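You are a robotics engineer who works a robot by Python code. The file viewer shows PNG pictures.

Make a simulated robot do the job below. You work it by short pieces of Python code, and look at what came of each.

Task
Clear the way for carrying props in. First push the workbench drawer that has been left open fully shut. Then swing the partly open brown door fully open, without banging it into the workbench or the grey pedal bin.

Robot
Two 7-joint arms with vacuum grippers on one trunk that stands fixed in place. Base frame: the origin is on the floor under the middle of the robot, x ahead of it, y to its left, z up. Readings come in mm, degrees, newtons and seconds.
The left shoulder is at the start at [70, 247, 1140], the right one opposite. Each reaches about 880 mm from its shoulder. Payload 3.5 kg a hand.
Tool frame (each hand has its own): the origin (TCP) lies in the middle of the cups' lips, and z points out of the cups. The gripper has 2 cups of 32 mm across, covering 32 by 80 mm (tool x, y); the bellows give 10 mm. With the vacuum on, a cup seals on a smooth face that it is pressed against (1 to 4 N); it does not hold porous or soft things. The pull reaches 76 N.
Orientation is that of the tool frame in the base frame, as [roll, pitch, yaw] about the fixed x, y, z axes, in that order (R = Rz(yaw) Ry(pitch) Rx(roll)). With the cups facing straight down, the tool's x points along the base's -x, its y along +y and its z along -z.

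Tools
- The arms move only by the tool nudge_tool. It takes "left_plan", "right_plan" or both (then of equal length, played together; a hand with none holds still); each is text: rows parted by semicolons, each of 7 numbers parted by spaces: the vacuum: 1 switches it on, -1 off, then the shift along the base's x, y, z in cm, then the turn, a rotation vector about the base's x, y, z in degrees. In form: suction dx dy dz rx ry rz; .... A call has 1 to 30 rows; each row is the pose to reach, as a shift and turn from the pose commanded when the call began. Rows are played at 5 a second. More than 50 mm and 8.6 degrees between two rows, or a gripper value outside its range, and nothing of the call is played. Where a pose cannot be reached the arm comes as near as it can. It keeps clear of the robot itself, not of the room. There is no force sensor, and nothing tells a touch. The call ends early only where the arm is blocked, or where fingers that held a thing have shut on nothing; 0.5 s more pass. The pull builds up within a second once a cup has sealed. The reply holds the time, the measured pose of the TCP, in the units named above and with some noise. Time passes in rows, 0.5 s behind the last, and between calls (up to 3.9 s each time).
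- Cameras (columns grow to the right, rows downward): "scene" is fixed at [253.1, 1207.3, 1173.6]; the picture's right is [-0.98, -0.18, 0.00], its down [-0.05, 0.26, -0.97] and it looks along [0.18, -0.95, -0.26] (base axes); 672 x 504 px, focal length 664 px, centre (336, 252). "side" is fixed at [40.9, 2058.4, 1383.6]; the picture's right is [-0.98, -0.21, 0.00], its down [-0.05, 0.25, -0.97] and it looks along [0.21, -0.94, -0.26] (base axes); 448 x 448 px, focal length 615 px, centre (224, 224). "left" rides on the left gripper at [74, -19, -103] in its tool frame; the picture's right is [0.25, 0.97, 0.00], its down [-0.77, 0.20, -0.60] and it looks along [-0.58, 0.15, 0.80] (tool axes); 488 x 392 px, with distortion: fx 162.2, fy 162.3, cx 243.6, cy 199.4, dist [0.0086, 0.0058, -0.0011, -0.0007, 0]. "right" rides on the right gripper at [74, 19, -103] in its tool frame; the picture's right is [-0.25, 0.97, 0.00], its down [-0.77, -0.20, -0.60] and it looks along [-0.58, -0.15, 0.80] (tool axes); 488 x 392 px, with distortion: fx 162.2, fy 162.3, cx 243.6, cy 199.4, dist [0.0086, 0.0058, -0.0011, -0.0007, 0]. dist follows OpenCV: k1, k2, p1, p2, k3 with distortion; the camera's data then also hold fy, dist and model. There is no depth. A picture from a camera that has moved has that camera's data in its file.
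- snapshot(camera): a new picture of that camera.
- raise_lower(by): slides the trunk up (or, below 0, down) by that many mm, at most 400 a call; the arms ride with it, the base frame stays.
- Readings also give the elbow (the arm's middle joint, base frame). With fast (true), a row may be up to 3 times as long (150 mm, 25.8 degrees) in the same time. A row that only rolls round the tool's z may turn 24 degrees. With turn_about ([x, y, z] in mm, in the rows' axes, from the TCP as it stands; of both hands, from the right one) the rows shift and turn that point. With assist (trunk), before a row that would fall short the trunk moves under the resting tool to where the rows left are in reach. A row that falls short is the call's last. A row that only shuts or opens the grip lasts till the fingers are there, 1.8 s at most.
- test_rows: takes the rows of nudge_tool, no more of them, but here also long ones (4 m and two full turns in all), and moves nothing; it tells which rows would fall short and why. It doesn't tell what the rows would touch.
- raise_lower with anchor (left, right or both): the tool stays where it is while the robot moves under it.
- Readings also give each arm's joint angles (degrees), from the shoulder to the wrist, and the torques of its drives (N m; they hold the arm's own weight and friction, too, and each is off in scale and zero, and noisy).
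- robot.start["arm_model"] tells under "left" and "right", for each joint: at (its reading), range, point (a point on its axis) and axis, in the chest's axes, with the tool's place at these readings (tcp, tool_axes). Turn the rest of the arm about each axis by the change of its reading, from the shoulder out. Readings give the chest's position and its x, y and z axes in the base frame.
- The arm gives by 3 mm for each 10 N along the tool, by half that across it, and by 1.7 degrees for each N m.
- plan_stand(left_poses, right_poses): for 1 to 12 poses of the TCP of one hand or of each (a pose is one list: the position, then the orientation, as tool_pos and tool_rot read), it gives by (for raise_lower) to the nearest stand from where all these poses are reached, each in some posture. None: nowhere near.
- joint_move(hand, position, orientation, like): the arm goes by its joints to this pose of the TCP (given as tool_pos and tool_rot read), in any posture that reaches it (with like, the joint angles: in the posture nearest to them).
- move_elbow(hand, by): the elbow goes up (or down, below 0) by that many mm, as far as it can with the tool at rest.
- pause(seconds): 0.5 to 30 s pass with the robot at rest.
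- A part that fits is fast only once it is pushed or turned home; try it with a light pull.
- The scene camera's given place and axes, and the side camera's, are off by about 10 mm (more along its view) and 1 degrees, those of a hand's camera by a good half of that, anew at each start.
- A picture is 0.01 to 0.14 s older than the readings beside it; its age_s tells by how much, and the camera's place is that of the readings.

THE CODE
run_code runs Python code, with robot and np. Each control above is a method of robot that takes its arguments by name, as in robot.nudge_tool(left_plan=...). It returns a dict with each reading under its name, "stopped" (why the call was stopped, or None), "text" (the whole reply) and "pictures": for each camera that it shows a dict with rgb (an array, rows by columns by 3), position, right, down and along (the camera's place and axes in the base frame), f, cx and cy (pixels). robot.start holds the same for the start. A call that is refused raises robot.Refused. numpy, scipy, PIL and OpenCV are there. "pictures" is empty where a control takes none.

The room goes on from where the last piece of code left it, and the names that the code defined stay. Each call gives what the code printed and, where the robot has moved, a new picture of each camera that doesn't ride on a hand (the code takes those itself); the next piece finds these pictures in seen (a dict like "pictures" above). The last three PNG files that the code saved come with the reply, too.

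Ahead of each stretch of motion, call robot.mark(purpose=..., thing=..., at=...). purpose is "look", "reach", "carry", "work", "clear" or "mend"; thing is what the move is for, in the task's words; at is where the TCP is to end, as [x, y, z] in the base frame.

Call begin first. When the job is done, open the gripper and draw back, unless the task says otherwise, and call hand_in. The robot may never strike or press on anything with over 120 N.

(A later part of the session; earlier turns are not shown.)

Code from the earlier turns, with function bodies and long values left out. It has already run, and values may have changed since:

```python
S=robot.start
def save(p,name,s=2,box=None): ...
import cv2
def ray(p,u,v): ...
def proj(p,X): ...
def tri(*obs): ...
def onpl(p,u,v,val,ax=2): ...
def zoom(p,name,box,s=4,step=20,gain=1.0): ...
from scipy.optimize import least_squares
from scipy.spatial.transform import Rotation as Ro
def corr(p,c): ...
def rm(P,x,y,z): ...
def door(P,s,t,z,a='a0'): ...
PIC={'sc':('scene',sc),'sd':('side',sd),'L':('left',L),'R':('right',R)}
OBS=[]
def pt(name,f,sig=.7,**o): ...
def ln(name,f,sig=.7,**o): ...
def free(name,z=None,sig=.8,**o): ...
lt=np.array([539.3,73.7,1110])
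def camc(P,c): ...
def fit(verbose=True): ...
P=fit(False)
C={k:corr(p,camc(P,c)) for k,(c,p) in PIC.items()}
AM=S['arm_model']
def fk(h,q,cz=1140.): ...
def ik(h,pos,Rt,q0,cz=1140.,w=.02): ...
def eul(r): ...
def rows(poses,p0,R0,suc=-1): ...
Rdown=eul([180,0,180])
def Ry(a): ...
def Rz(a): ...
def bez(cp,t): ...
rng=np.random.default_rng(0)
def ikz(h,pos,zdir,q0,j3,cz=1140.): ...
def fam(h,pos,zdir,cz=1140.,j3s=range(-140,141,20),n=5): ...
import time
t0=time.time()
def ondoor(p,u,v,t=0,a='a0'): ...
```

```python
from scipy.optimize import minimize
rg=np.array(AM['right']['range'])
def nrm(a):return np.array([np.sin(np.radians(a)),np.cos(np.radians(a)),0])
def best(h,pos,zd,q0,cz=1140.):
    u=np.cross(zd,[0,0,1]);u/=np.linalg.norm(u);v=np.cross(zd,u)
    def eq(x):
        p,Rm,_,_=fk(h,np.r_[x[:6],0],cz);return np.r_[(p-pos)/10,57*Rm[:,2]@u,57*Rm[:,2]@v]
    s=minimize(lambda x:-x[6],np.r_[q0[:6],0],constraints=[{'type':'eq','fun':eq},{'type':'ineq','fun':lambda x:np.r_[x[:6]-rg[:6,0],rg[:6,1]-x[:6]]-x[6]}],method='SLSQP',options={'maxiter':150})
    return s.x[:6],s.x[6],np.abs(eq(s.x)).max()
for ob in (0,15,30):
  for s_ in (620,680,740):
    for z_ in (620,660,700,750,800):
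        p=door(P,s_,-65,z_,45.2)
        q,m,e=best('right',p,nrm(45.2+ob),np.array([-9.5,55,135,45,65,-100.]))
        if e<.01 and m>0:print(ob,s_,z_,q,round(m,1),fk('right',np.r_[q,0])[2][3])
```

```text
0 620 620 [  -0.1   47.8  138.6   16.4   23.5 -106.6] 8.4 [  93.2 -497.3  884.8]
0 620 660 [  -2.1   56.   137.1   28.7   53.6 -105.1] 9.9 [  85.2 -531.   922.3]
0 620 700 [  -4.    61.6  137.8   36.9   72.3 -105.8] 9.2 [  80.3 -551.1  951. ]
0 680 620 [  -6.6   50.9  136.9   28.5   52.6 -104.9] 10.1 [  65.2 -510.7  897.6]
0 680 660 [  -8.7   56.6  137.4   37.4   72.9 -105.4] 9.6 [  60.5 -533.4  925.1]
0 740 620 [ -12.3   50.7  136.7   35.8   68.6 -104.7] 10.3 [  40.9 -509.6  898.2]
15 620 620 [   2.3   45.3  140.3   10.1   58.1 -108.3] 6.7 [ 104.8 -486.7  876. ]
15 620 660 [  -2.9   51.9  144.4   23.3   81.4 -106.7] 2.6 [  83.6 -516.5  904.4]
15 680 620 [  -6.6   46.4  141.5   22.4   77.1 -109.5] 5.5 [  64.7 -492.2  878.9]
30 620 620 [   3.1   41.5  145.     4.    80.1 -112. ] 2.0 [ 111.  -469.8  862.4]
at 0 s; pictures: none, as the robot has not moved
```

```python
for ob in (0,10,20,30):
  for s_ in (420,480,540,600,660):
    for z_ in (750,820,900,1000):
        p=door(P,s_,-60,z_,45.2)
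        q,m,e=best('right',p,nrm(45.2+ob),np.array([-9.5,60,135,65,-65,-50.]))
        if e<.01 and m>0:print(ob,s_,z_,q,round(m,1),fk('right',np.r_[q,0])[2][3])
```

```text
0 540 1000 [ 84.2 113.8  57.5  86.4 -50.8 -70.8] 33.2 [ -51.1 -584.  1135.7]
0 600 900 [ 93.2 114.5  34.   89.  -51.5 -69.9] 32.5 [ -60.5 -578.8 1106.9]
0 600 1000 [ 69.8 119.3  60.2  98.4 -56.3 -66.6] 27.7 [ -76.8 -571.4 1177.7]
0 660 900 [ 79.7 117.1  36.2  99.5 -54.1 -66.9] 29.9 [ -78.1 -573.  1141.5]
0 660 1000 [ 58.8 123.9  58.8 108.8 -60.9 -64.8] 23.1 [ -89.3 -558.1 1218. ]
10 480 1000 [ 87.  110.4  56.8  81.  -47.4 -61.9] 36.6 [ -30.5 -590.5 1128.3]
10 540 1000 [ 72.  116.3  61.3  93.7 -53.3 -57. ] 30.7 [ -61.7 -578.9 1167.3]
10 600 750 [-31.1  61.8 145.8  57.3 -82.8 -61. ] 1.2 [  -2.7 -553.1  969. ]
10 600 900 [ 86.2 116.2  35.5  95.4 -53.2 -58. ] 30.8 [ -72.7 -575.  1124.2]
10 600 1000 [ 61.6 121.6  60.7 104.7 -58.6 -54.5] 25.4 [ -81.2 -565.2 1204.6]
10 660 750 [-43.1  65.3 145.   71.5 -82.  -55.2] 2.0 [ -24.2 -563.7 1001.9]
10 660 900 [ 76.5 119.1  34.9 104.8 -56.1 -56.8] 27.9 [ -89.3 -567.4 1152.3]
10 660 1000 [ 53.8 125.9  56.8 114.4 -62.9 -54.5] 21.1 [ -91.7 -551.3 1237.5]
20 420 900 [-16.7  78.5 141.5  49.7 -78.5 -46.4] 5.5 [  67.8 -592.9 1047. ]
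20 420 1000 [ 90.8 106.5  55.2  75.7 -43.5 -52.6] 40.5 [  -6.5 -596.4 1121.3]
20 480 820 [-23.   71.4 142.   53.8 -79.  -46.7] 5.0 [  41.5 -579.2 1009.2]
20 480 1000 [ 73.5 112.9  62.6  89.4 -49.9 -46.8] 34.1 [ -42.4 -586.5 1158.6]
20 540 750 [-24.6  62.3 142.   52.9 -79.  -51. ] 5.0 [  16.5 -553.9  963.4]
20 540 820 [-42.1  76.8 146.7  70.  -83.7 -37.9] 0.3 [  23.8 -590.5 1049.8]
20 540 900 [ 91.8 114.3  34.7  91.7 -51.3 -48.1] 32.7 [ -59.8 -579.4 1110.4]
20 540 1000 [ 63.1 118.6  63.1 101.1 -55.6 -43.6] 28.4 [ -66.8 -573.5 1194. ]
20 600 750 [-37.7  65.7 143.2  68.1 -80.2 -45. ] 3.8 [ -10.1 -564.7  995.4]
20 600 900 [ 81.7 117.9  35.5 101.8 -54.9 -46.5] 29.1 [ -82.8 -570.8 1137. ]
20 600 1000 [ 55.9 123.5  59.9 111.4 -60.5 -42.9] 23.5 [ -83.4 -559.2 1225.2]
20 660 750 [-47.5  66.2 144.4  78.8 -81.4 -43.5] 2.6 [ -31.  -566.2 1013. ]
20 660 900 [ 74.9 120.9  32.5 110.3 -57.9 -46.8] 26.1 [ -99.9 -561.7 1159. ]
20 660 1000 [ 50.8 127.5  54.1 120.3 -64.5 -44.7] 19.5 [ -94.4 -545.2 1251. ]
30 420 750 [  2.   51.8 146.8  22.  -65.2 -65.6] 0.2 [ 104.5 -516.8  906.8]
30 420 820 [-12.5  71.2 135.   49.4 -72.  -38. ] 12.0 [  62.5 -577.8 1002.8]
30 420 900 [-33.3  87.3 142.5  63.8 -79.5 -23.2] 4.5 [  71.4 -602.6 1096.8]
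30 420 1000 [ 75.  108.8  63.9  84.9 -45.8 -36.5] 38.2 [ -19.  -593.7 1149.9]
30 480 750 [-16.9  62.5 137.1  48.7 -74.1 -41. ] 9.9 [  38.8 -553.9  958. ]
30 480 820 [-32.1  77.2 140.9  66.8 -77.9 -28.3] 6.1 [  38.6 -590.7 1044.2]
30 480 900 [ 98.1 111.7  32.7  87.9 -48.7 -37.6] 35.3 [ -41.2 -584.8 1097.7]
30 480 1000 [ 63.8 115.   66.1  97.4 -52.  -32.4] 32.0 [ -47.7 -582.3 1184.2]
30 540 750 [-31.   66.5 140.   65.1 -77.  -34.3] 7.0 [   7.9 -566.2  990.1]
30 540 900 [ 86.7 115.7  35.7  98.9 -52.7 -35.4] 31.3 [ -69.5 -576.3 1122.8]
30 540 1000 [ 57.  120.5  63.6 108.4 -57.5 -30.8] 26.5 [ -69.  -568.7 1214. ]
30 600 750 [-42.   67.2 142.7  76.6 -79.7 -32.4] 4.3 [ -15.5 -568.7 1007.9]
30 600 900 [ 79.6 119.4  34.  108.2 -56.4 -35.3] 27.6 [ -92.1 -566.3 1143.8]
30 600 1000 [ 52.7 125.1  58.4 118.1 -62.1 -31.7] 21.9 [ -85.7 -554.1 1238.5]
30 660 750 [-50.4  65.8 144.5  85.4 -81.5 -33.4] 2.5 [ -39.2 -565.  1016.7]
30 660 900 [ 75.  122.7  29.1 115.9 -59.7 -37.2] 24.3 [-110.7 -555.5 1160.3]
30 660 1000 [ 49.2 128.6  50.8 126.5 -66.5 -35.1] 17.5 [ -97.1 -540.8 1258.5]
at 0 s; pictures: none, as the robot has not moved
```

```python
print('thing at left',onpl(C['L'],457,41,0),[onpl(C['sd'],306,425,z) for z in (500,750,900)])
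def box(X,lo,hi):
    lo=np.array(lo,float);hi=np.array(hi,float);d=np.abs(X-(lo+hi)/2)-(hi-lo)/2
    return np.linalg.norm(np.maximum(d,0),axis=-1)+np.minimum(d.max(-1),0)
def spheres(h,q,cz=1140.):
    p,Rm,J,A=fk(h,q,cz);X=[];r=[];g=[]
    def seg(a,b,n,rad,grp,t0=0):
        for t in np.linspace(t0,1,n):X.append(a+(b-a)*t);r.append(rad);g.append(grp)
    u=(J[2]-J[1]);u/=np.linalg.norm(u)
    seg(J[1],J[1]+u*300,9,50,0,.2);seg(J[3],J[3],1,60,1);seg(J[3],J[4],6,48,1,.2);seg(J[5],J[6],2,44,1)
    sy=-1 if h=='left' else 1
    for c,rad,grp in (([0,0,-85],36,1),([74,19*sy,-103],24,1),([-38,0,-78],24,1),([0,24,-16],16,2),([0,-24,-16],16,2)):
        X.append(p+Rm@np.array(c));r.append(rad);g.append(grp)
    return np.array(X),np.array(r),np.array(g),p
def clear(h,q,a=45.2,dx=504.5,cz=1140.,raw=False):
    X,r,g,p=spheres(h,q,cz)
    H=door(P,0,0,0,a);e=door(P,1,0,0,a)-H;n=door(P,0,1,0,a)-H
    D=np.c_[(X-H)@e,(X-H)@n,X[:,2]]
    o={}
    dd=box(D,[0,-40,0],[782,0,2050])-r
    o['door']=dd[g<2];o['doorcup']=dd[g==2]
    o['lever']=box(D,[590,-107,1005],[730,67,1035])-r
    o['bench']=box(X,[648,-150,863],[1300,1300,900])-r
    dd=box(X,[dx,-48,739],[1200,502,858])-r
    o['drawer']=dd[g<2];o['drcup']=dd[g==2]
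    o['pull']=box(X,[dx-48,152,790],[dx,299,808])-r
    o['frame']=box(X,[704,-112,0],[1300,1200,740])-r
    o['wall']=X[:,1]+940-r
    o['chest']=(box(X,[-50,-160,cz-195],[135,160,cz+90])-r)[g>0]
    o['col']=box(X,[-200,-90,0],[-55,90,1280])-r
    o['base']=np.maximum(np.hypot(X[:,0],X[:,1])-350,X[:,2]-270)-r
    return (o,p) if raw else {k:v.min() for k,v in o.items()}
def seginfo(h,qa,qb,N=30,show=False,**kw):
    qa=np.array(qa,float);qb=np.array(qb,float)
    cs=[clear(h,qa+(qb-qa)*t,**kw) for t in np.linspace(0,1,N+1)]
    ps=np.array([fk(h,qa+(qb-qa)*t)[0] for t in np.linspace(0,1,N+1)])
    d=ps[-1]-ps[0];t=np.clip((ps-ps[0])@d/(d@d),0,1);dev=np.linalg.norm(ps-ps[0]-t[:,None]*d,axis=1).max()
    print(' dev',round(dev),'sink',round(min(ps[0,2],ps[-1,2])-ps[:,2].min()),'len',round(np.linalg.norm(np.diff(ps,axis=0),axis=1).sum()),{k:round(min(c[k] for c in cs)) for k in cs[0] if min(c[k] for c in cs)<150})
    if show:print(ps[::3])
ql0=np.array(S['left_joint angles']);qr0=np.array(S['right_joint angles'])
for yy in (100,350):
  for j3 in (80,100,120,140):
    q,e=ikz('left',np.array([470.,yy,797]),np.array([1.,0,0]),[15,60,100,110,-70,15,0],j3)
    print(yy,q,round(e,1),fk('left',q)[1][:,0])
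    if e<1:seginfo('left',ql0,q,show=(j3==100))
```

```text
thing at left [  70.1 1107.6    0. ] [array([135.3, 666.3, 500. ]), array([ 107.5, 1057. ,  750. ]), array([  90.8, 1291.4,  900. ])]
100 [ 29.6  29.2  80.  107.3 -84.   24.7   0. ] 47.0 [-0.  -0.3  1. ]
100 [ 13.1  21.9 100.  108.9 -79.7  16.3   0. ] 0.0 [-0.  -0.1  1. ]
 dev 325 sink 0 len 862 {'bench': 141, 'drawer': 29, 'drcup': 6, 'pull': 12, 'chest': 122}
[[ 539.6   73.8 1110.5]
 [ 513.8   -2.  1017.7]
 [ 464.2  -77.8  959.8]
 [ 411.8 -143.8  942.6]
 [ 377.2 -190.3  958.4]
 [ 373.3 -209.8  988.7]
 [ 400.  -198.2 1010.4]
 [ 444.1 -155.6 1004.5]
 [ 484.2  -86.3  962.1]
 [ 498.1    2.1  887.8]
 [ 470.   100.   797. ]]
100 [ -1.2  16.9 120.  111.  -61.6   9.1   0. ] 0.0 [0. 0. 1.]
 dev 367 sink 0 len 988 {'bench': 142, 'drawer': 35, 'drcup': 5, 'pull': 12, 'chest': 112}
100 [-14.3   6.2 140.  112.9 -40.1   3.2   0. ] 0.0 [0.  0.1 1. ]
 dev 421 sink 0 len 1166 {'lever': 127, 'bench': 139, 'drawer': 38, 'drcup': 6, 'pull': 12, 'chest': 97, 'col': 126}
350 [ 27.9  60.8  80.  112.  -81.2  17.7   0. ] 0.0 [-0.  -0.7  0.8]
 dev 219 sink 0 len 698 {'bench': 89, 'drawer': -30, 'drcup': -28, 'pull': -25}
350 [ 13.3  60.8 100.  113.  -72.3  14.3   0. ] 0.0 [-0.  -0.6  0.8]
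 dev 239 sink 0 len 757 {'bench': 97, 'drawer': -27, 'drcup': -26, 'pull': -28}
[[ 539.6   73.8 1110.5]
 [ 522.5   16.8 1027.1]
 [ 493.3  -37.4  976.6]
 [ 470.4  -77.8  957.2]
 [ 466.2  -94.6  956.6]
 [ 482.3  -81.3  957.8]
 [ 509.7  -35.9  946.7]
 [ 533.1   38.5  917.7]
 [ 538.1  134.5  875.3]
 [ 516.7  242.   830.8]
 [ 470.   350.   797. ]]
350 [ -0.9  58.1 120.  114.  -62.7  11.    0. ] 0.0 [ 0.  -0.6  0.8]
 dev 261 sink 0 len 833 {'bench': 97, 'drawer': -25, 'drcup': -26, 'pull': -29}
350 [-13.6  51.9 140.  115.  -50.7   7.6   0. ] 0.0 [-0.  -0.6  0.8]
 dev 287 sink 0 len 930 {'bench': 98, 'drawer': -24, 'drcup': -21, 'pull': -26}
at 0 s; pictures: none, as the robot has not moved
```

```python
def jac(h,q):
    p,Rm,J,A=fk(h,q);return p,Rm,np.r_[np.cross(A,p-J).T/1000,A.T*.3]
def track(h,q,poses,sub=2,lam=.01):
    q=np.array(q,float);Q=[];E=[]
    for p,Rt in poses:
        for k in range(sub+3):
            pc,Rm,Jm=jac(h,q);e=np.r_[(p-pc)/1000,.3*cv2.Rodrigues(Rt@Rm.T)[0][:,0]]
            if k<sub:e=e/(sub-k)
            elif np.linalg.norm(e)<2e-4:break
            dq=Jm.T@np.linalg.solve(Jm@Jm.T+lam**2*np.eye(6),e)
            q=np.clip(q+np.degrees(dq),rg[:,0],rg[:,1])
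        Q.append(q.copy());E.append(np.linalg.norm(e)*1000)
    return np.array(Q),np.array(E)
def Rx(a):return Ro.from_euler('x',a,degrees=True).as_matrix()
def ss(t):t=np.clip(t,0,1);return t*t*(3-2*t)
def lpath(yy,c1,c2,roll,pw,N=20,tilt=0,xe=488):
    pe=np.array([xe,yy,797.]);rv=Ro.from_matrix(Ry(tilt)@Rx(roll)@Ry(-90)).as_rotvec()
    return [(bez([lt,[c1[0],74+(yy-74)*.3,c1[1]],[c2[0],yy,c2[1]],pe],ss(i/N)),Ro.from_rotvec(rv*ss(i/N)**pw).as_matrix()@Rdown) for i in range(1,N+1)]
res=[]
for yy in (100,350):
 for c1 in ((490,1020),(450,980)):
  for c2 in ((440,810),(420,780)):
   for roll in (-45,-22,0,22,45):
    for pw in (1,1.6,2.4):
        ps=lpath(yy,c1,c2,roll,pw);ps2=[(ps[-1][0]+[d,0,0],ps[-1][1]) for d in np.linspace(20,235,8)]
        Q,E=track('left',ql0,ps+ps2);m=np.minimum(Q-rg[:,0],rg[:,1]-Q).min()
        res.append((m,E.max(),yy,c1,c2,roll,pw,Q[19],Q[-1]))
res.sort(key=lambda r:(-round(r[0],1),r[1]))
for r in res[:14]:print(round(r[0],1),round(r[1],1),*r[2:])
```

```text
0.0 6.5 350 (450, 980) (420, 780) 0 1 [  38.8   58.9   67.9  109.1  -84.    21.9 -135.4] [  54.4   42.4   77.3   69.3  -49.2   24.7 -102.9]
0.0 16.9 350 (450, 980) (420, 780) 45 2.4 [ 87.5   1.3 -16.1 114.9   1.2 115.  -27.8] [ 88.5   0.2 -16.8  75.3   1.   76.8 -27.2]
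0.0 17.0 350 (490, 1020) (420, 780) 45 2.4 [ 86.8  -0.9 -18.9 114.9  -4.  115.  -29.7] [ 88.8   1.2 -16.5  75.3  -3.4  76.8 -31.8]
0.0 17.3 350 (450, 980) (420, 780) 22 1 [ 88.1   3.6 -13.2 114.9   6.6 115.   -2.8] [ 88.1  -0.8 -17.2  75.2   5.6  76.7   0.7]
0.0 17.6 350 (450, 980) (440, 810) 45 2.4 [ 86.   -2.8 -21.4 114.9  -8.7 115.  -31.5] [ 88.9   2.1 -16.1  75.2  -7.3  76.7 -36. ]
0.0 18.0 350 (450, 980) (440, 810) 0 1 [  39.7   58.7   66.5  109.   -84.    22.2 -135.2] [  55.    42.4   76.2   69.2  -49.5   25.1 -102.4]
0.0 18.0 350 (490, 1020) (440, 810) 45 2.4 [ 85.6  -3.7 -22.6 114.9 -11.  115.  -32.3] [ 89.    2.5 -15.9  75.1  -9.3  76.6 -38. ]
0.0 20.9 350 (490, 1020) (420, 780) 0 1 [  39.6   58.7   66.7  109.1  -84.    22.1 -135.3] [  54.9   42.4   76.4   69.2  -49.4   25.  -102.4]
0.0 20.9 350 (450, 980) (440, 810) 22 1 [ 88.8   9.9  -5.7 114.6  20.9 115.    2.5] [ 86.7  -3.3 -18.5  74.6  17.4  76.1  13.3]
0.0 22.1 350 (490, 1020) (420, 780) 22 1 [ 88.9  11.2  -4.1 114.5  23.7 115.    3.5] [ 86.4  -3.8 -18.9  74.4  19.7  75.8  15.8]
0.0 23.1 350 (450, 980) (420, 780) -22 1 [  40.    58.6   66.2  109.   -84.    22.3 -113.2] [ 55.1  42.4  75.9  69.2 -49.6  25.2 -80.2]
0.0 24.5 350 (490, 1020) (440, 810) 22 1 [ 88.8  13.4  -1.6 114.3  28.5 115.    5.3] [ 85.7  -4.6 -19.5  74.   23.4  75.4  19.9]
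0.0 24.6 350 (490, 1020) (440, 810) 0 1 [  39.9   58.6   66.3  109.   -84.    22.2 -135.2] [  55.1   42.4   76.    69.2  -49.5   25.2 -102.2]
0.0 24.7 350 (450, 980) (440, 810) -22 1 [  40.2   58.6   65.8  109.   -84.    22.3 -113.2] [ 55.3  42.3  75.6  69.2 -49.6  25.3 -80.1]
at 0 s; pictures: none, as the robot has not moved
```

```python
def optL(yy,tilt,qe0,mg=8):
    pe=np.array([484,yy,797.]);zd=Ry(tilt)@np.array([1.,0,0]);ts=np.linspace(0,1,17)
    def mk(x):x=x.reshape(3,7);return [ql0,x[0],x[1],x[2]]
    def r(x):
        cp=mk(x);Q=np.array([bez(cp,t) for t in ts]);o=[];ps=[]
        for q,t in zip(Q,ts):
            c,p=clear('left',q,raw=True);ps.append(p)
            o+=[np.minimum(c['drawer']-30,0),np.minimum(c['drcup']-(30 if t<.9 else 15),0),np.minimum(c['pull']-(25 if t<.85 else 12),0),np.minimum(c['chest']-40,0)]
        p,Rm,_,_=fk('left',Q[-1])
        o+=[3*(p-pe),600*(Rm[:,2]-zd),5*np.minimum(np.minimum(Q-rg[:,0],rg[:,1]-Q)-mg,0).ravel(),.3*np.diff(Q,axis=0).ravel(),.15*np.diff(ps,axis=0).ravel()]
        return np.concatenate(o)
    qe0=np.array(qe0,float);x0=np.r_[ql0*.67+qe0*.33+[0,0,0,40,0,0,0],ql0*.33+qe0*.67+[0,0,0,40,0,0,0],qe0]
    s=least_squares(r,x0,max_nfev=25);return mk(s.x),s.cost
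t0=time.time();LP={}
for yy,tilt,qe in ((92,15,[87,-3,22,110,0,100,25]),(360,15,[87,0,-17,110,0,100,-10])):
    cp,c=optL(yy,tilt,qe);print(yy,c,time.time()-t0)
    Qd=[bez(cp,ss(i/20)) for i in range(1,21)];ps=[fk('left',q)[:2] for q in Qd]
    Re=ps[-1][1];push=[(ps[-1][0]+[235*t,0,0],Ry(-tilt*ss(t*2.5))@Re) for t in np.linspace(.1,1,10)]
    Q,E=track('left',ql0,ps+push);LP[yy]=(cp,ps,push)
    for i in range(1,30,2):print((ps+push)[i][0],Qd[i] if i<20 else '',Q[i],round(E[i],1))
    print(robot.test_rows(left_plan=rows(ps+push,lt,Rdown))['text'])
```

```text
92 185.87348348069165 4.624415874481201
[ 538.4   72.8 1103.2] [149.1  -0.4  34.   93.4  29.1 -53.8   4.1] [149.2  -0.5  33.7  93.5  28.6 -53.9   4.4] 0.1
[ 534.9   70.8 1079.4] [148.7   3.1  36.5 100.9  28.5 -41.2   4. ] [149.4   2.3  35.1 101.1  26.3 -41.5   4.9] 0.0
[ 527.2   69.3 1036.9] [146.1   7.3  38.4 111.3  27.4 -22.1   3.8] [147.8   5.2  35.2 111.5  23.  -22.6   5.3] 0.0
[511.7  69.4 981.6] [140.1  11.1  38.9 122.1  25.9   1.7   3.4] [143.1   7.   33.7 122.3  19.3   1.2   5.1] 0.0
[489.8  70.6 927.6] [130.6  13.5  38.  130.7  23.8  27.7   3. ] [134.6   7.7  31.4 130.8  15.6  27.3   4.6] 0.0
[472.7  73.4 884.6] [118.6  14.4  36.8 134.7  21.1  52.8   2.5] [123.3   7.2  29.2 134.8  12.1  52.6   4.8] 0.0
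[468.7  78.2 851. ] [106.1  14.   36.3 133.4  17.8  74.6   2.1] [108.4   8.9  34.8 133.3  25.6  74.3  15. ] 0.4
[474.3  84.2 823.6] [ 94.9  12.9  37.2 128.   14.4  91.1   1.7] [ 90.2  17.2  45.9 127.7  31.   91.5   8.5] 0.0
[481.2  89.6 804.3] [ 87.2  11.8  38.6 121.9  11.7 101.4   1.4] [ 82.4  16.1  47.3 121.5  27.5 101.9   7.6] 0.0
[484.   92.  797.1] [ 84.3  11.3  39.3 119.1  10.6 104.9   1.3] [ 79.6  15.5  48.  118.7  26.1 105.6   7.5] 0.0
[531.   92.  797.1]  [ 83.3   9.5  41.5 109.5  27.7 104.2  16.7] 0.0
[578.   92.  797.1]  [ 84.8   3.5  35.   98.9  27.6 102.6  23.9] 0.0
[625.   92.  797.1]  [86.9  0.2 31.5 91.1 27.  94.  27.2] 0.0
[672.   92.  797.1]  [87.8 -3.4 26.9 82.1 25.  85.1 29.6] 0.0
[719.   92.  797.1]  [87.1 -6.8 21.9 71.6 21.7 75.8 30.4] 0.0
every row is in reach
360 267.7446147717322 8.51803469657898
[ 536.9   81.4 1102.5] [149.9  -1.9  32.3  93.6  29.3 -54.7   3.9] [149.8  -1.8  32.4  93.6  29.5 -54.7   3.8] 0.1
[ 531.2  106.9 1076.5] [151.6  -1.9  30.1 101.6  28.8 -44.6   3.5] [151.3  -1.5  30.7 101.5  29.8 -44.5   3.1] 0.0
[ 523.4  152.4 1031.2] [151.6  -1.5  25.8 112.4  27.9 -28.6   3. ] [151.1  -0.5  27.1 112.3  29.8 -28.3   2.4] 0.0
[509.  210.4 972.3] [148.   -0.5  19.2 123.4  26.4  -7.6   2.7] [147.3   1.5  21.3 123.3  29.4  -7.3   2.1] 0.0
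[487.9 267.9 912.9] [140.3   0.7  11.  132.   24.7  16.7   2.9] [139.6   4.1  14.  131.9  29.1  16.9   2.3] 0.0
[470.7 317.4 865.9] [129.3   1.8   2.4 136.   23.1  42.1   3.8] [128.9   7.    6.7 136.   29.4  42.3   3. ] 0.0
[467.2 353.5 834.8] [116.8   2.1  -5.2 134.9  22.   66.1   5.4] [117.6  10.5   0.7 134.9  28.   66.4   0.9] 0.1
[474.5 368.5 814.9] [105.3   1.6 -10.7 130.   21.3  86.    7.4] [104.9  -1.7 -15.1 130.1  11.   85.9   2.5] 0.0
[481.7 364.9 802. ] [ 97.    0.8 -13.9 124.3  21.1  99.5   9.2] [ 96.1  -2.9 -18.4 124.5  11.9  99.3   5.8] 0.0
[484.  360.  797.1] [ 93.8   0.4 -15.  121.7  21.1 104.5   9.9] [ 92.9  -3.1 -19.3 121.9  12.4 104.2   6.7] 0.0
[531.  360.  797.1]  [ 92.6  -0.2 -16.5 112.9  11.6 103.3   2.9] 0.0
[578.  360.  797.1]  [ 90.9   2.2 -13.9 102.4  11.1 102.2   0. ] 0.0
[625.  360.  797.1]  [ 90.9   0.6 -15.2  94.8  10.9  94.1   1.3] 0.0
[672.  360.  797.1]  [ 89.7  -0.7 -16.9  85.9  10.2  85.9   2.4] 0.0
[719.  360.  797.1]  [ 87.6  -1.2 -18.9  75.6   9.   77.3   2.9] 0.0
every row is in reach
at 0 s; pictures: scene, side
```

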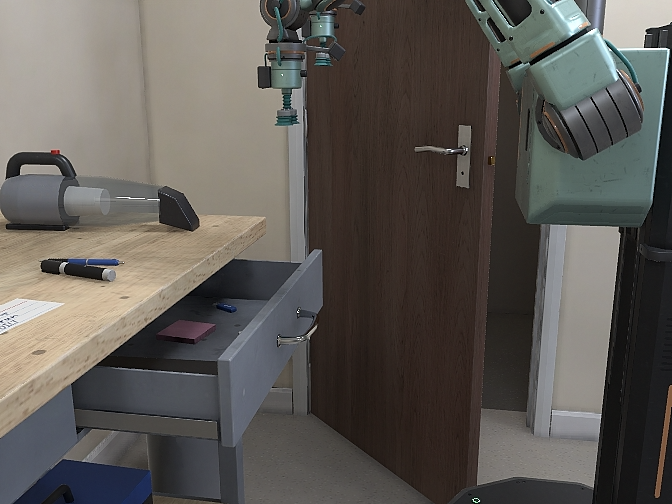

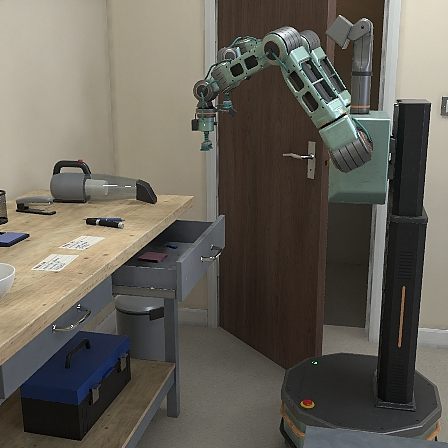

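```python
cp,ps,push=LP[92]
Q,E=track('left',ql0,ps)
cs=[clear('left',q) for q in Q];mn={k:round(min(c[k] for c in cs)) for k in cs[0]};print(mn)
print(np.array2string(ps[-1][1],precision=3))
assert mn['drawer']>20 and mn['drcup']>10 and mn['pull']>10
robot.mark(purpose='reach',thing='workbench drawer',at=[484,92,797])
r=robot.nudge_tool(left_plan=rows(ps,lt,Rdown));print(r['text']);print('pred',Q[-1])
cmdL=(ps[-1][0].copy(),ps[-1][1].copy());rL1=r
L1=robot.snapshot(camera='left')['pictures']['left'];save(L1,'l.png')
```

```text
{'door': 449, 'doorcup': 514, 'lever': 462, 'bench': 146, 'drawer': 63, 'drcup': 17, 'pull': 24, 'frame': 228, 'wall': 953, 'chest': 131, 'col': 170, 'base': 479}
[[-0.221 -0.136  0.966]
 [-0.525  0.851 -0.   ]
 [-0.822 -0.507 -0.259]]
time: 4.5
left_tool_pos: [483.3, 91.9, 795.8]
left_tool_rot: [-117.2, 55.2, -112.7]
left_joint angles: [78.2, 16.4, 50.3, 118.6, 29.2, 105.8, 8.3]
left_joint torques: [18.32, 0.04, 3.5, 1.58, -0.26, 0.99, -0.08]
left_elbow: [407.7, 323.7, 1048.4]
right_tool_pos: [558.0, -329.6, 1218.4]
right_tool_rot: [-180.0, 0.0, -180.0]
right_joint angles: [152.5, -1.3, -28.3, 75.9, -54.2, -73.1, 28.0]
right_joint torques: [17.06, -1.15, -1.31, -7.04, -0.01, -0.35, 0.05]
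right_elbow: [261.0, -252.1, 1442.5]
left joints allow a turn about the tool's z of: [160.0, -140.0]
trunk travel left (down, up): [-636.0, 204.0]
chest position: [0.5, 0.5, 1140.2]
chest axes: [[1.0, 0.0001, -0.0001], [-0.0001, 1.0, -0.0003], [0.0001, 0.0003, 1.0]]
pred [ 79.6  15.5  48.  118.7  26.1 105.6   7.5]
at 4 s; pictures: scene, side, l.png
```

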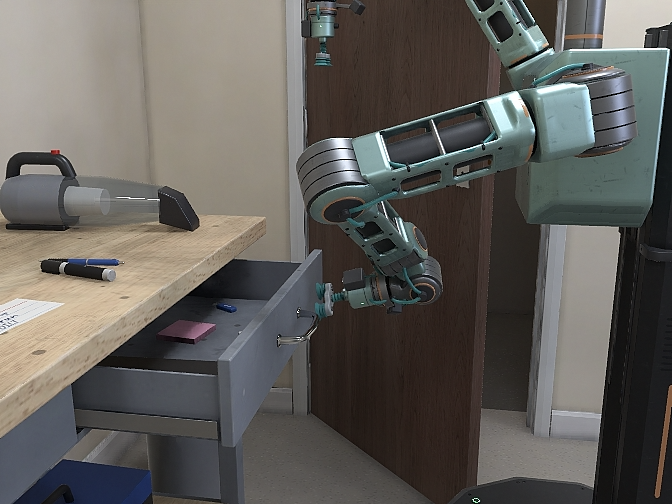

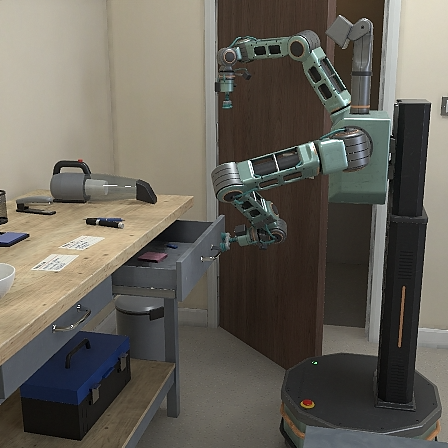

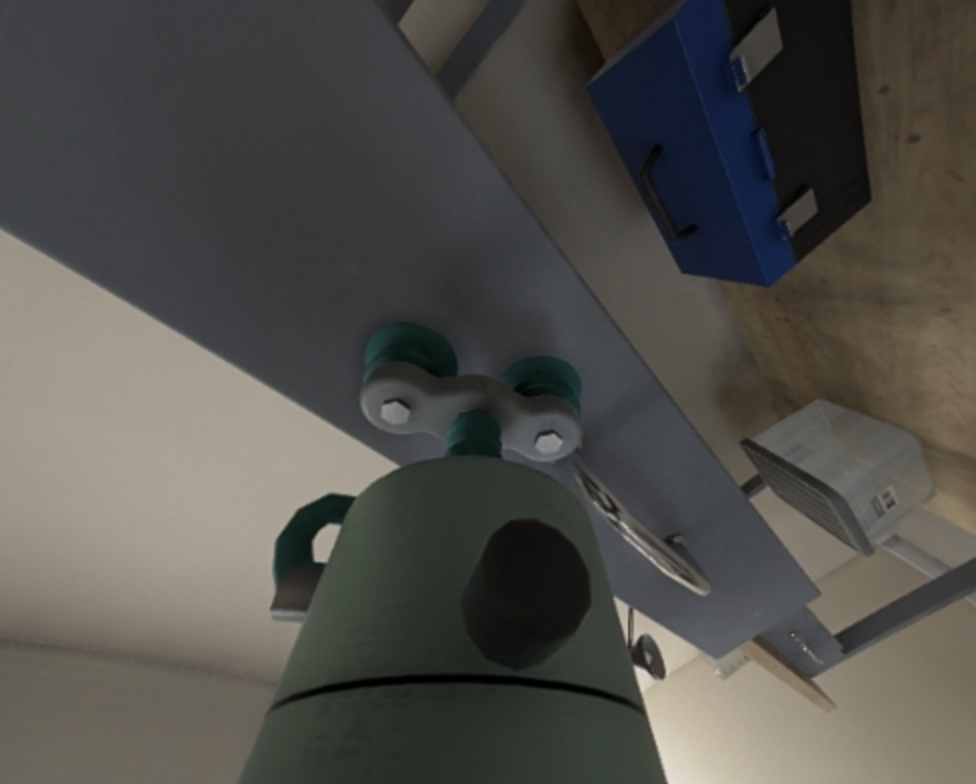

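```python
p0,R0=cmdL;N=22
push=[]
for i in range(1,N+1):
    d=230*ss(i/N);push.append((p0+[d,0,0],Ry(-15*ss(d/85))@R0))
Q,E=track('left',rL1['left_joint angles'],push);print(Q[:,5].max(),E.max(),Q[-1],clear('left',Q[-1],dx=714)['bench'])
t=robot.test_rows(left_plan=rows(push,p0,R0))['text'];print(t)
assert 'every row' in t
robot.mark(purpose='work',thing='workbench drawer',at=[714,92,797])
r=robot.nudge_tool(left_plan=rows(push,p0,R0));print(r['text']);rL2=r
cmdL=(push[-1][0].copy(),push[-1][1].copy())
L2=robot.snapshot(camera='left')['pictures']['left'];zoom(L2,'l.png',(0,0,488,392),2,40,1.4)
sc2=robot.snapshot(camera='scene')['pictures']['scene'];zoom(sc2,'s.png',(0,200,320,504),4,gain=1.5)
```

```text
106.02901033311795 0.1945483482017359 [87.3 -7.1 22.1 72.5 24.4 76.6 33. ] 11.672280157467405
every row is in reach
time: 9.3
left_tool_pos: [710.8, 92.5, 797.2]
left_tool_rot: [-89.9, 58.4, -89.9]
left_joint angles: [87.2, -7.0, 22.5, 72.7, 25.1, 76.8, 33.2]
left_joint torques: [25.89, 0.95, 0.85, -5.3, 0.3, 1.24, -0.15]
left_elbow: [418.6, 190.7, 1094.4]
right_tool_pos: [557.4, -329.9, 1218.6]
right_tool_rot: [179.9, 0.0, -180.0]
right_joint angles: [152.5, -1.3, -28.2, 75.9, -54.2, -73.1, 28.0]
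right_joint torques: [15.87, -1.14, -1.51, -7.07, 0.07, -0.4, 0.04]
right_elbow: [261.0, -252.1, 1442.5]
left joints allow a turn about the tool's z of: [250.0, -310.0]
trunk travel left (down, up): [-636.0, 204.0]
chest position: [-0.6, -0.3, 1139.5]
chest axes: [[1.0, -0.0001, 0.0004], [0.0001, 1.0, 0.0001], [-0.0004, -0.0001, 1.0]]
at 9 s; pictures: scene, side, l.png, s.png
```

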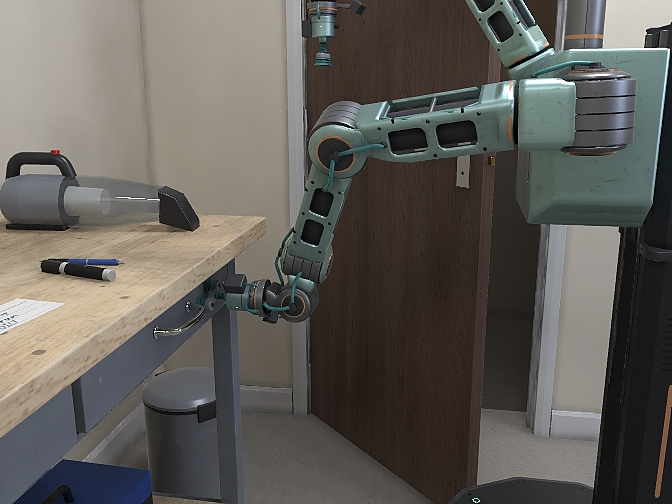

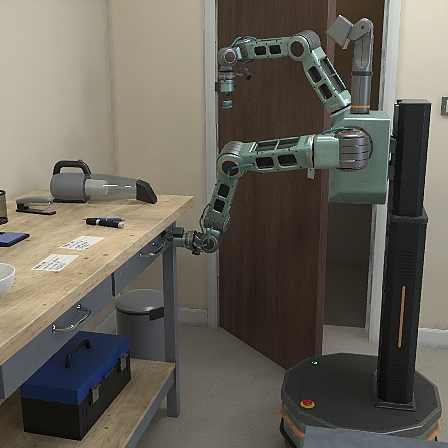

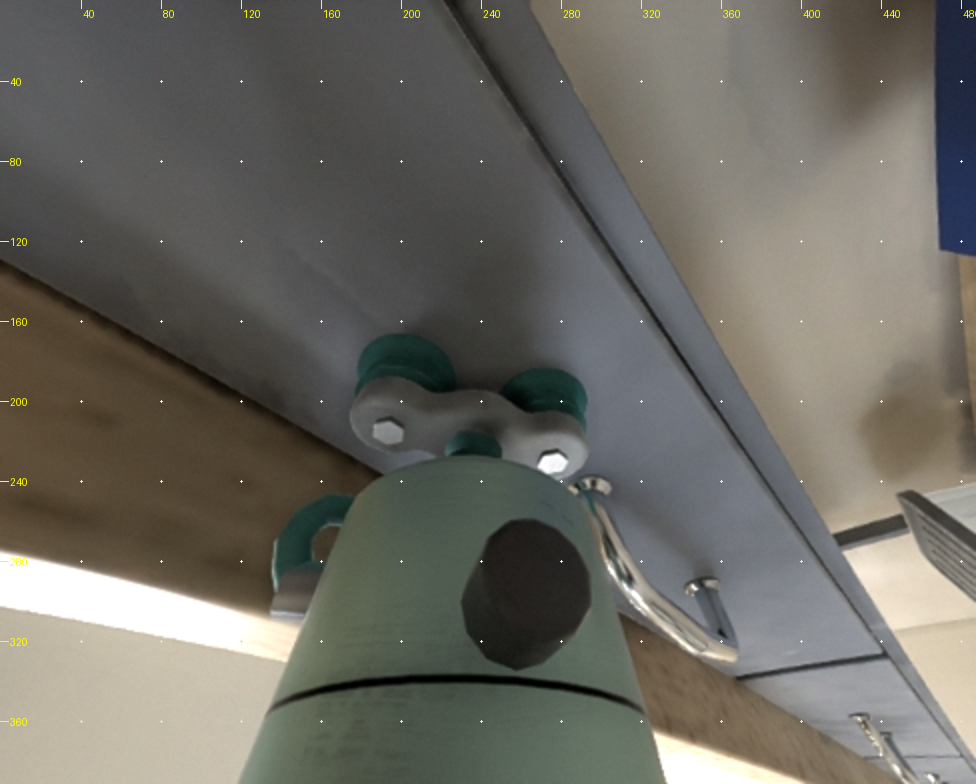

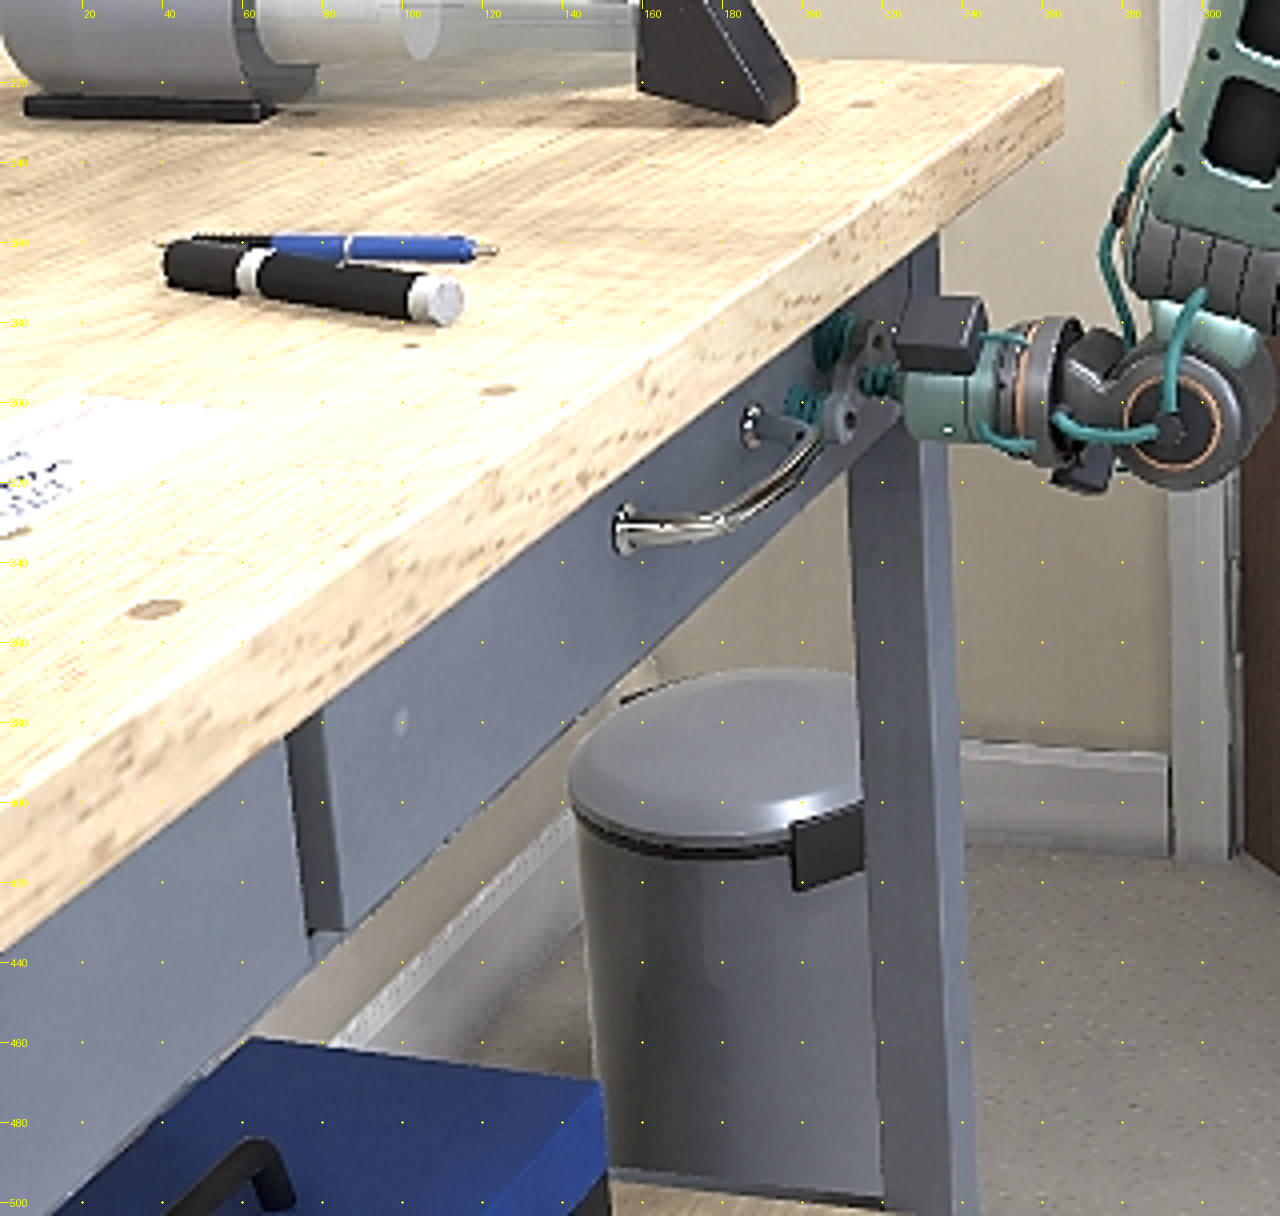

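```python
print('this',onpl(C['sc'],85.5,432,P['dz0']),onpl(C['sc'],224,300,P['dz0']),onpl(C['sc'],85.5,432,P['dy1'],1),'posts',onpl(C['sc'],187,305.7,P['hy0'],1),onpl(C['sc'],155.5,331.7,P['hy1'],1))
print('neighbour',onpl(C['sc'],77,440,P['dz0']),onpl(C['sc'],11,503,P['dz0']))
zoom(L2,'l.png',(340,260,488,392),8,10,1.5)
zoom(seen['side'],'s.png',(0,220,200,410),6,gain=1.6)
zoom(sc2,'t.png',(20,380,140,500),9,10,gain=1.8)
```

```text
this [706.9 500.9 740.3] [712.5 -45.3 740.3] [706.5 501.5 740.7] posts [704.8 161.3 798.2] [703.7 290.5 798.9]
neighbour [706.8 521.1 740.3] [705.3 653.  740.3]
at 9 s; pictures: l.png, s.png, t.png
```

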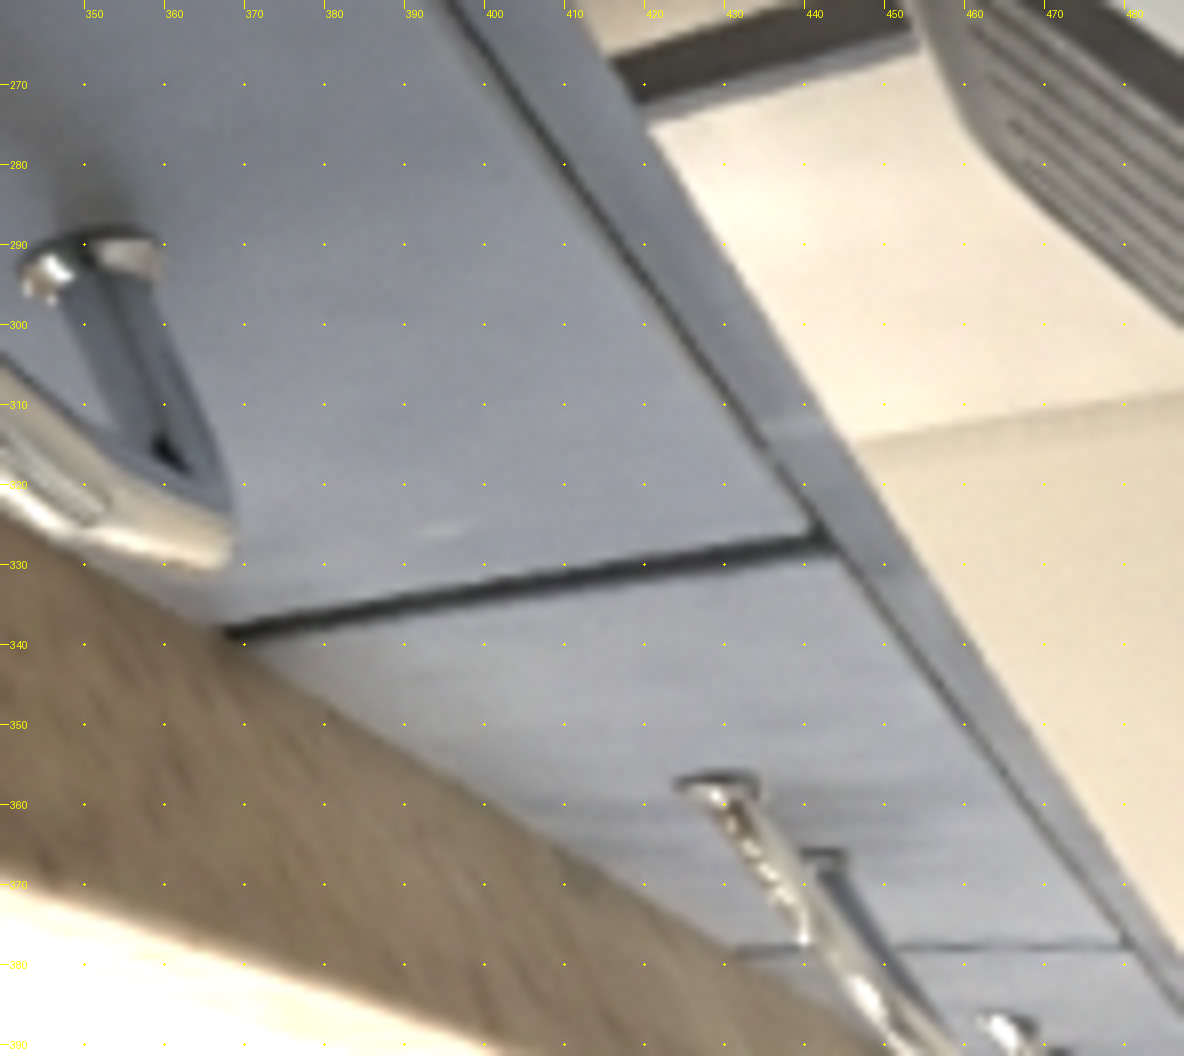

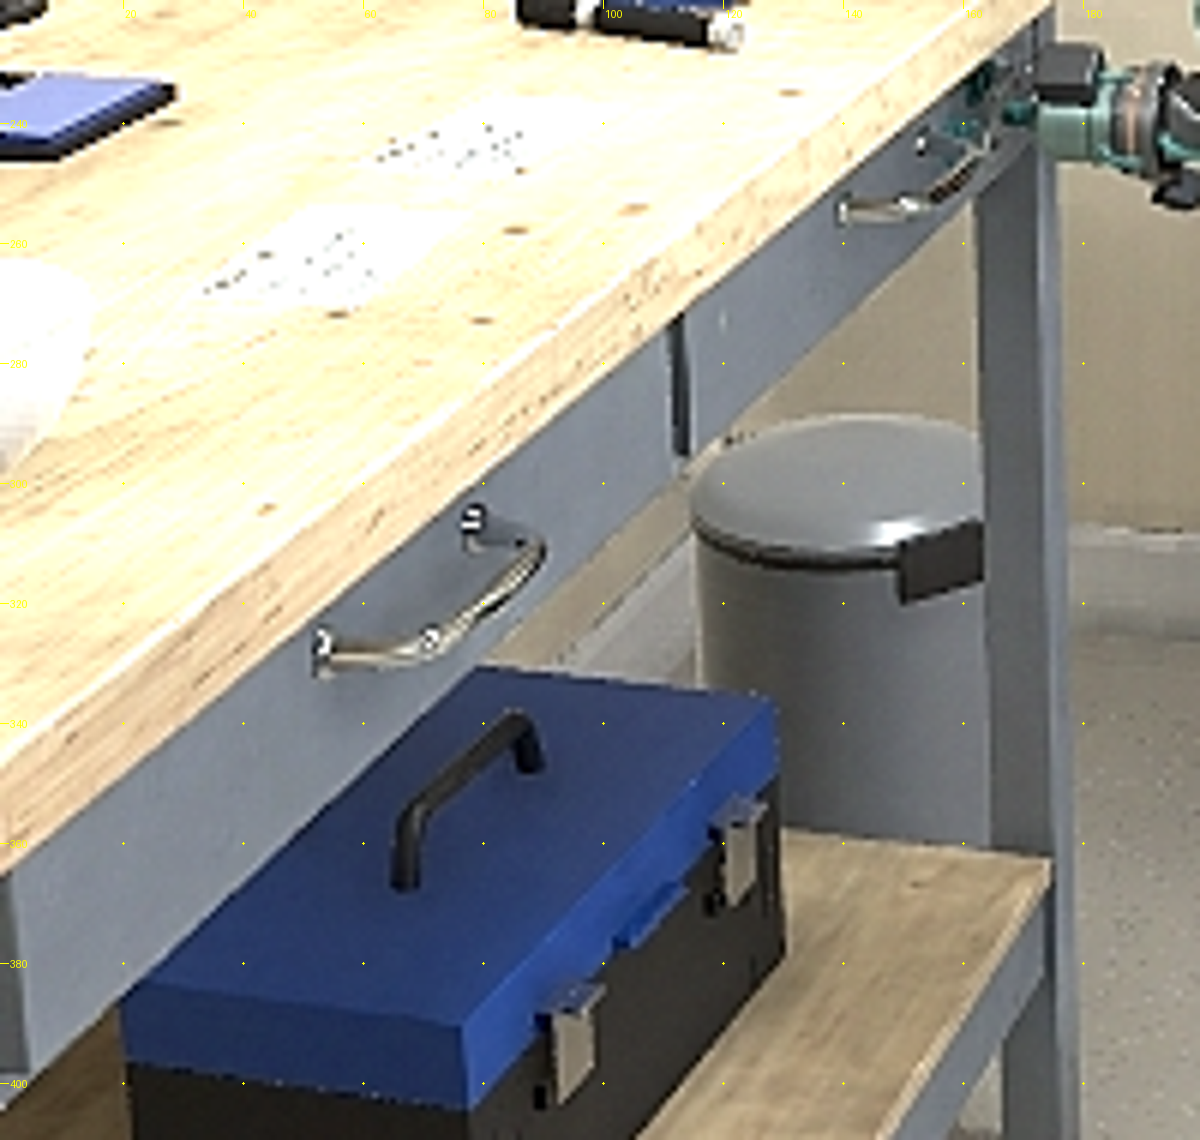

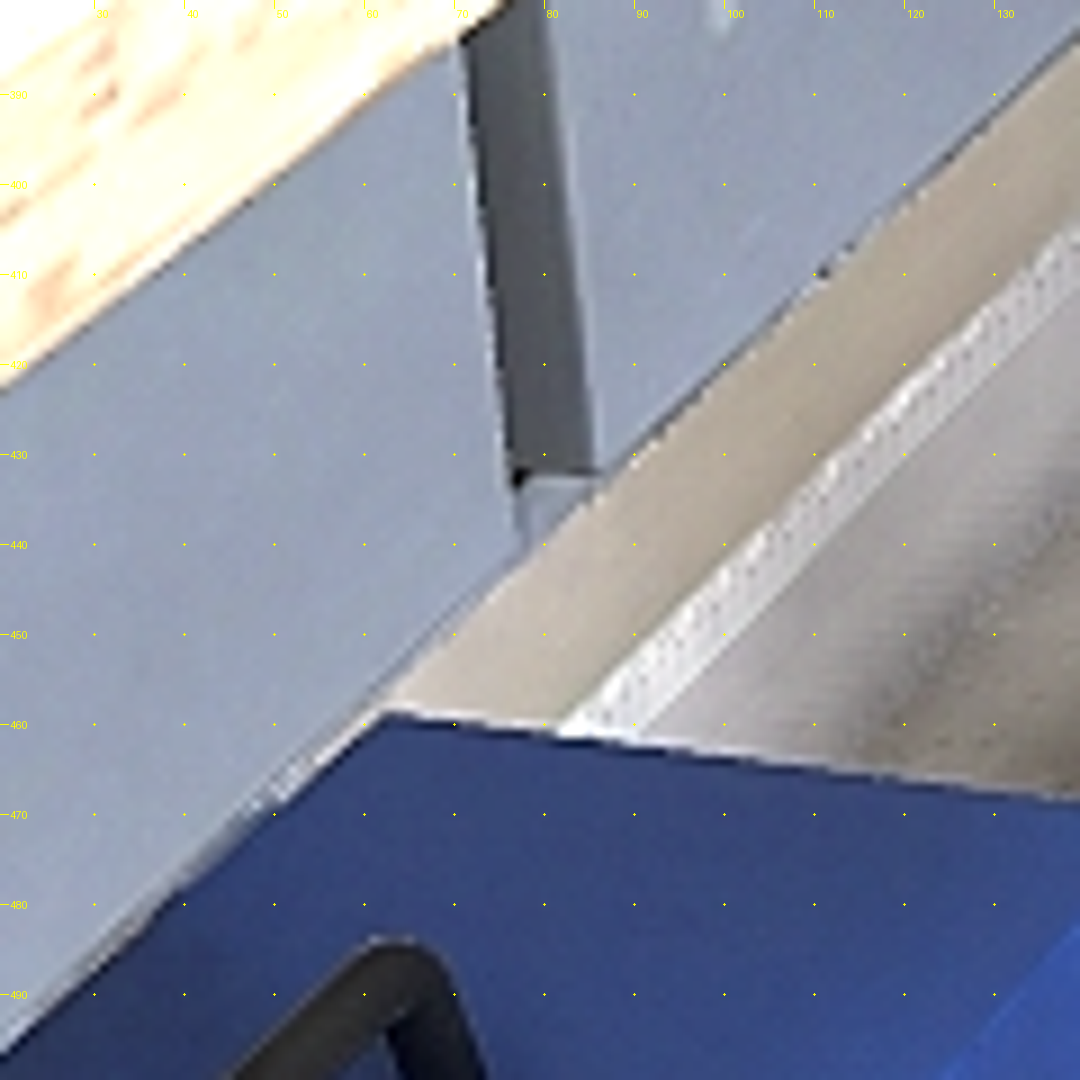

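```python
p0,R0=cmdL;N=8
back=[(p0+[-125*ss(i/N),0,0],R0) for i in range(1,N+1)]
t=robot.test_rows(left_plan=rows(back,p0,R0))['text'];print(t)
assert 'every row' in t
robot.mark(purpose='clear',thing='workbench drawer',at=[589,92,797])
r=robot.nudge_tool(left_plan=rows(back,p0,R0));print(r['text']);rL3=r
cmdL=back[-1]
L3=robot.snapshot(camera='left')['pictures']['left'];zoom(L3,'l.png',(0,0,488,392),2,40,1.4)
```

```text
every row is in reach
time: 11.1
left_tool_pos: [589.0, 91.2, 797.8]
left_tool_rot: [-90.2, 58.4, -90.1]
left_joint angles: [84.8, 3.3, 36.0, 97.0, 31.0, 100.8, 26.5]
left_joint torques: [20.57, -0.24, 2.7, -1.1, -0.12, 1.27, -0.01]
left_elbow: [423.9, 252.5, 1084.7]
right_tool_pos: [558.0, -330.0, 1218.3]
right_tool_rot: [179.9, 0.0, -180.0]
right_joint angles: [152.5, -1.3, -28.2, 75.9, -54.2, -73.1, 28.0]
right_joint torques: [16.86, -2.17, -1.84, -7.07, 0.02, -0.28, 0.04]
right_elbow: [261.0, -252.1, 1442.5]
left joints allow a turn about the tool's z of: [190.0, -140.0]
trunk travel left (down, up): [-636.0, 204.0]
chest position: [-0.1, -0.3, 1139.5]
chest axes: [[1.0, 0.0, -0.0001], [0.0, 1.0, 0.0001], [0.0001, -0.0001, 1.0]]
at 11 s; pictures: scene, side, l.png
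```

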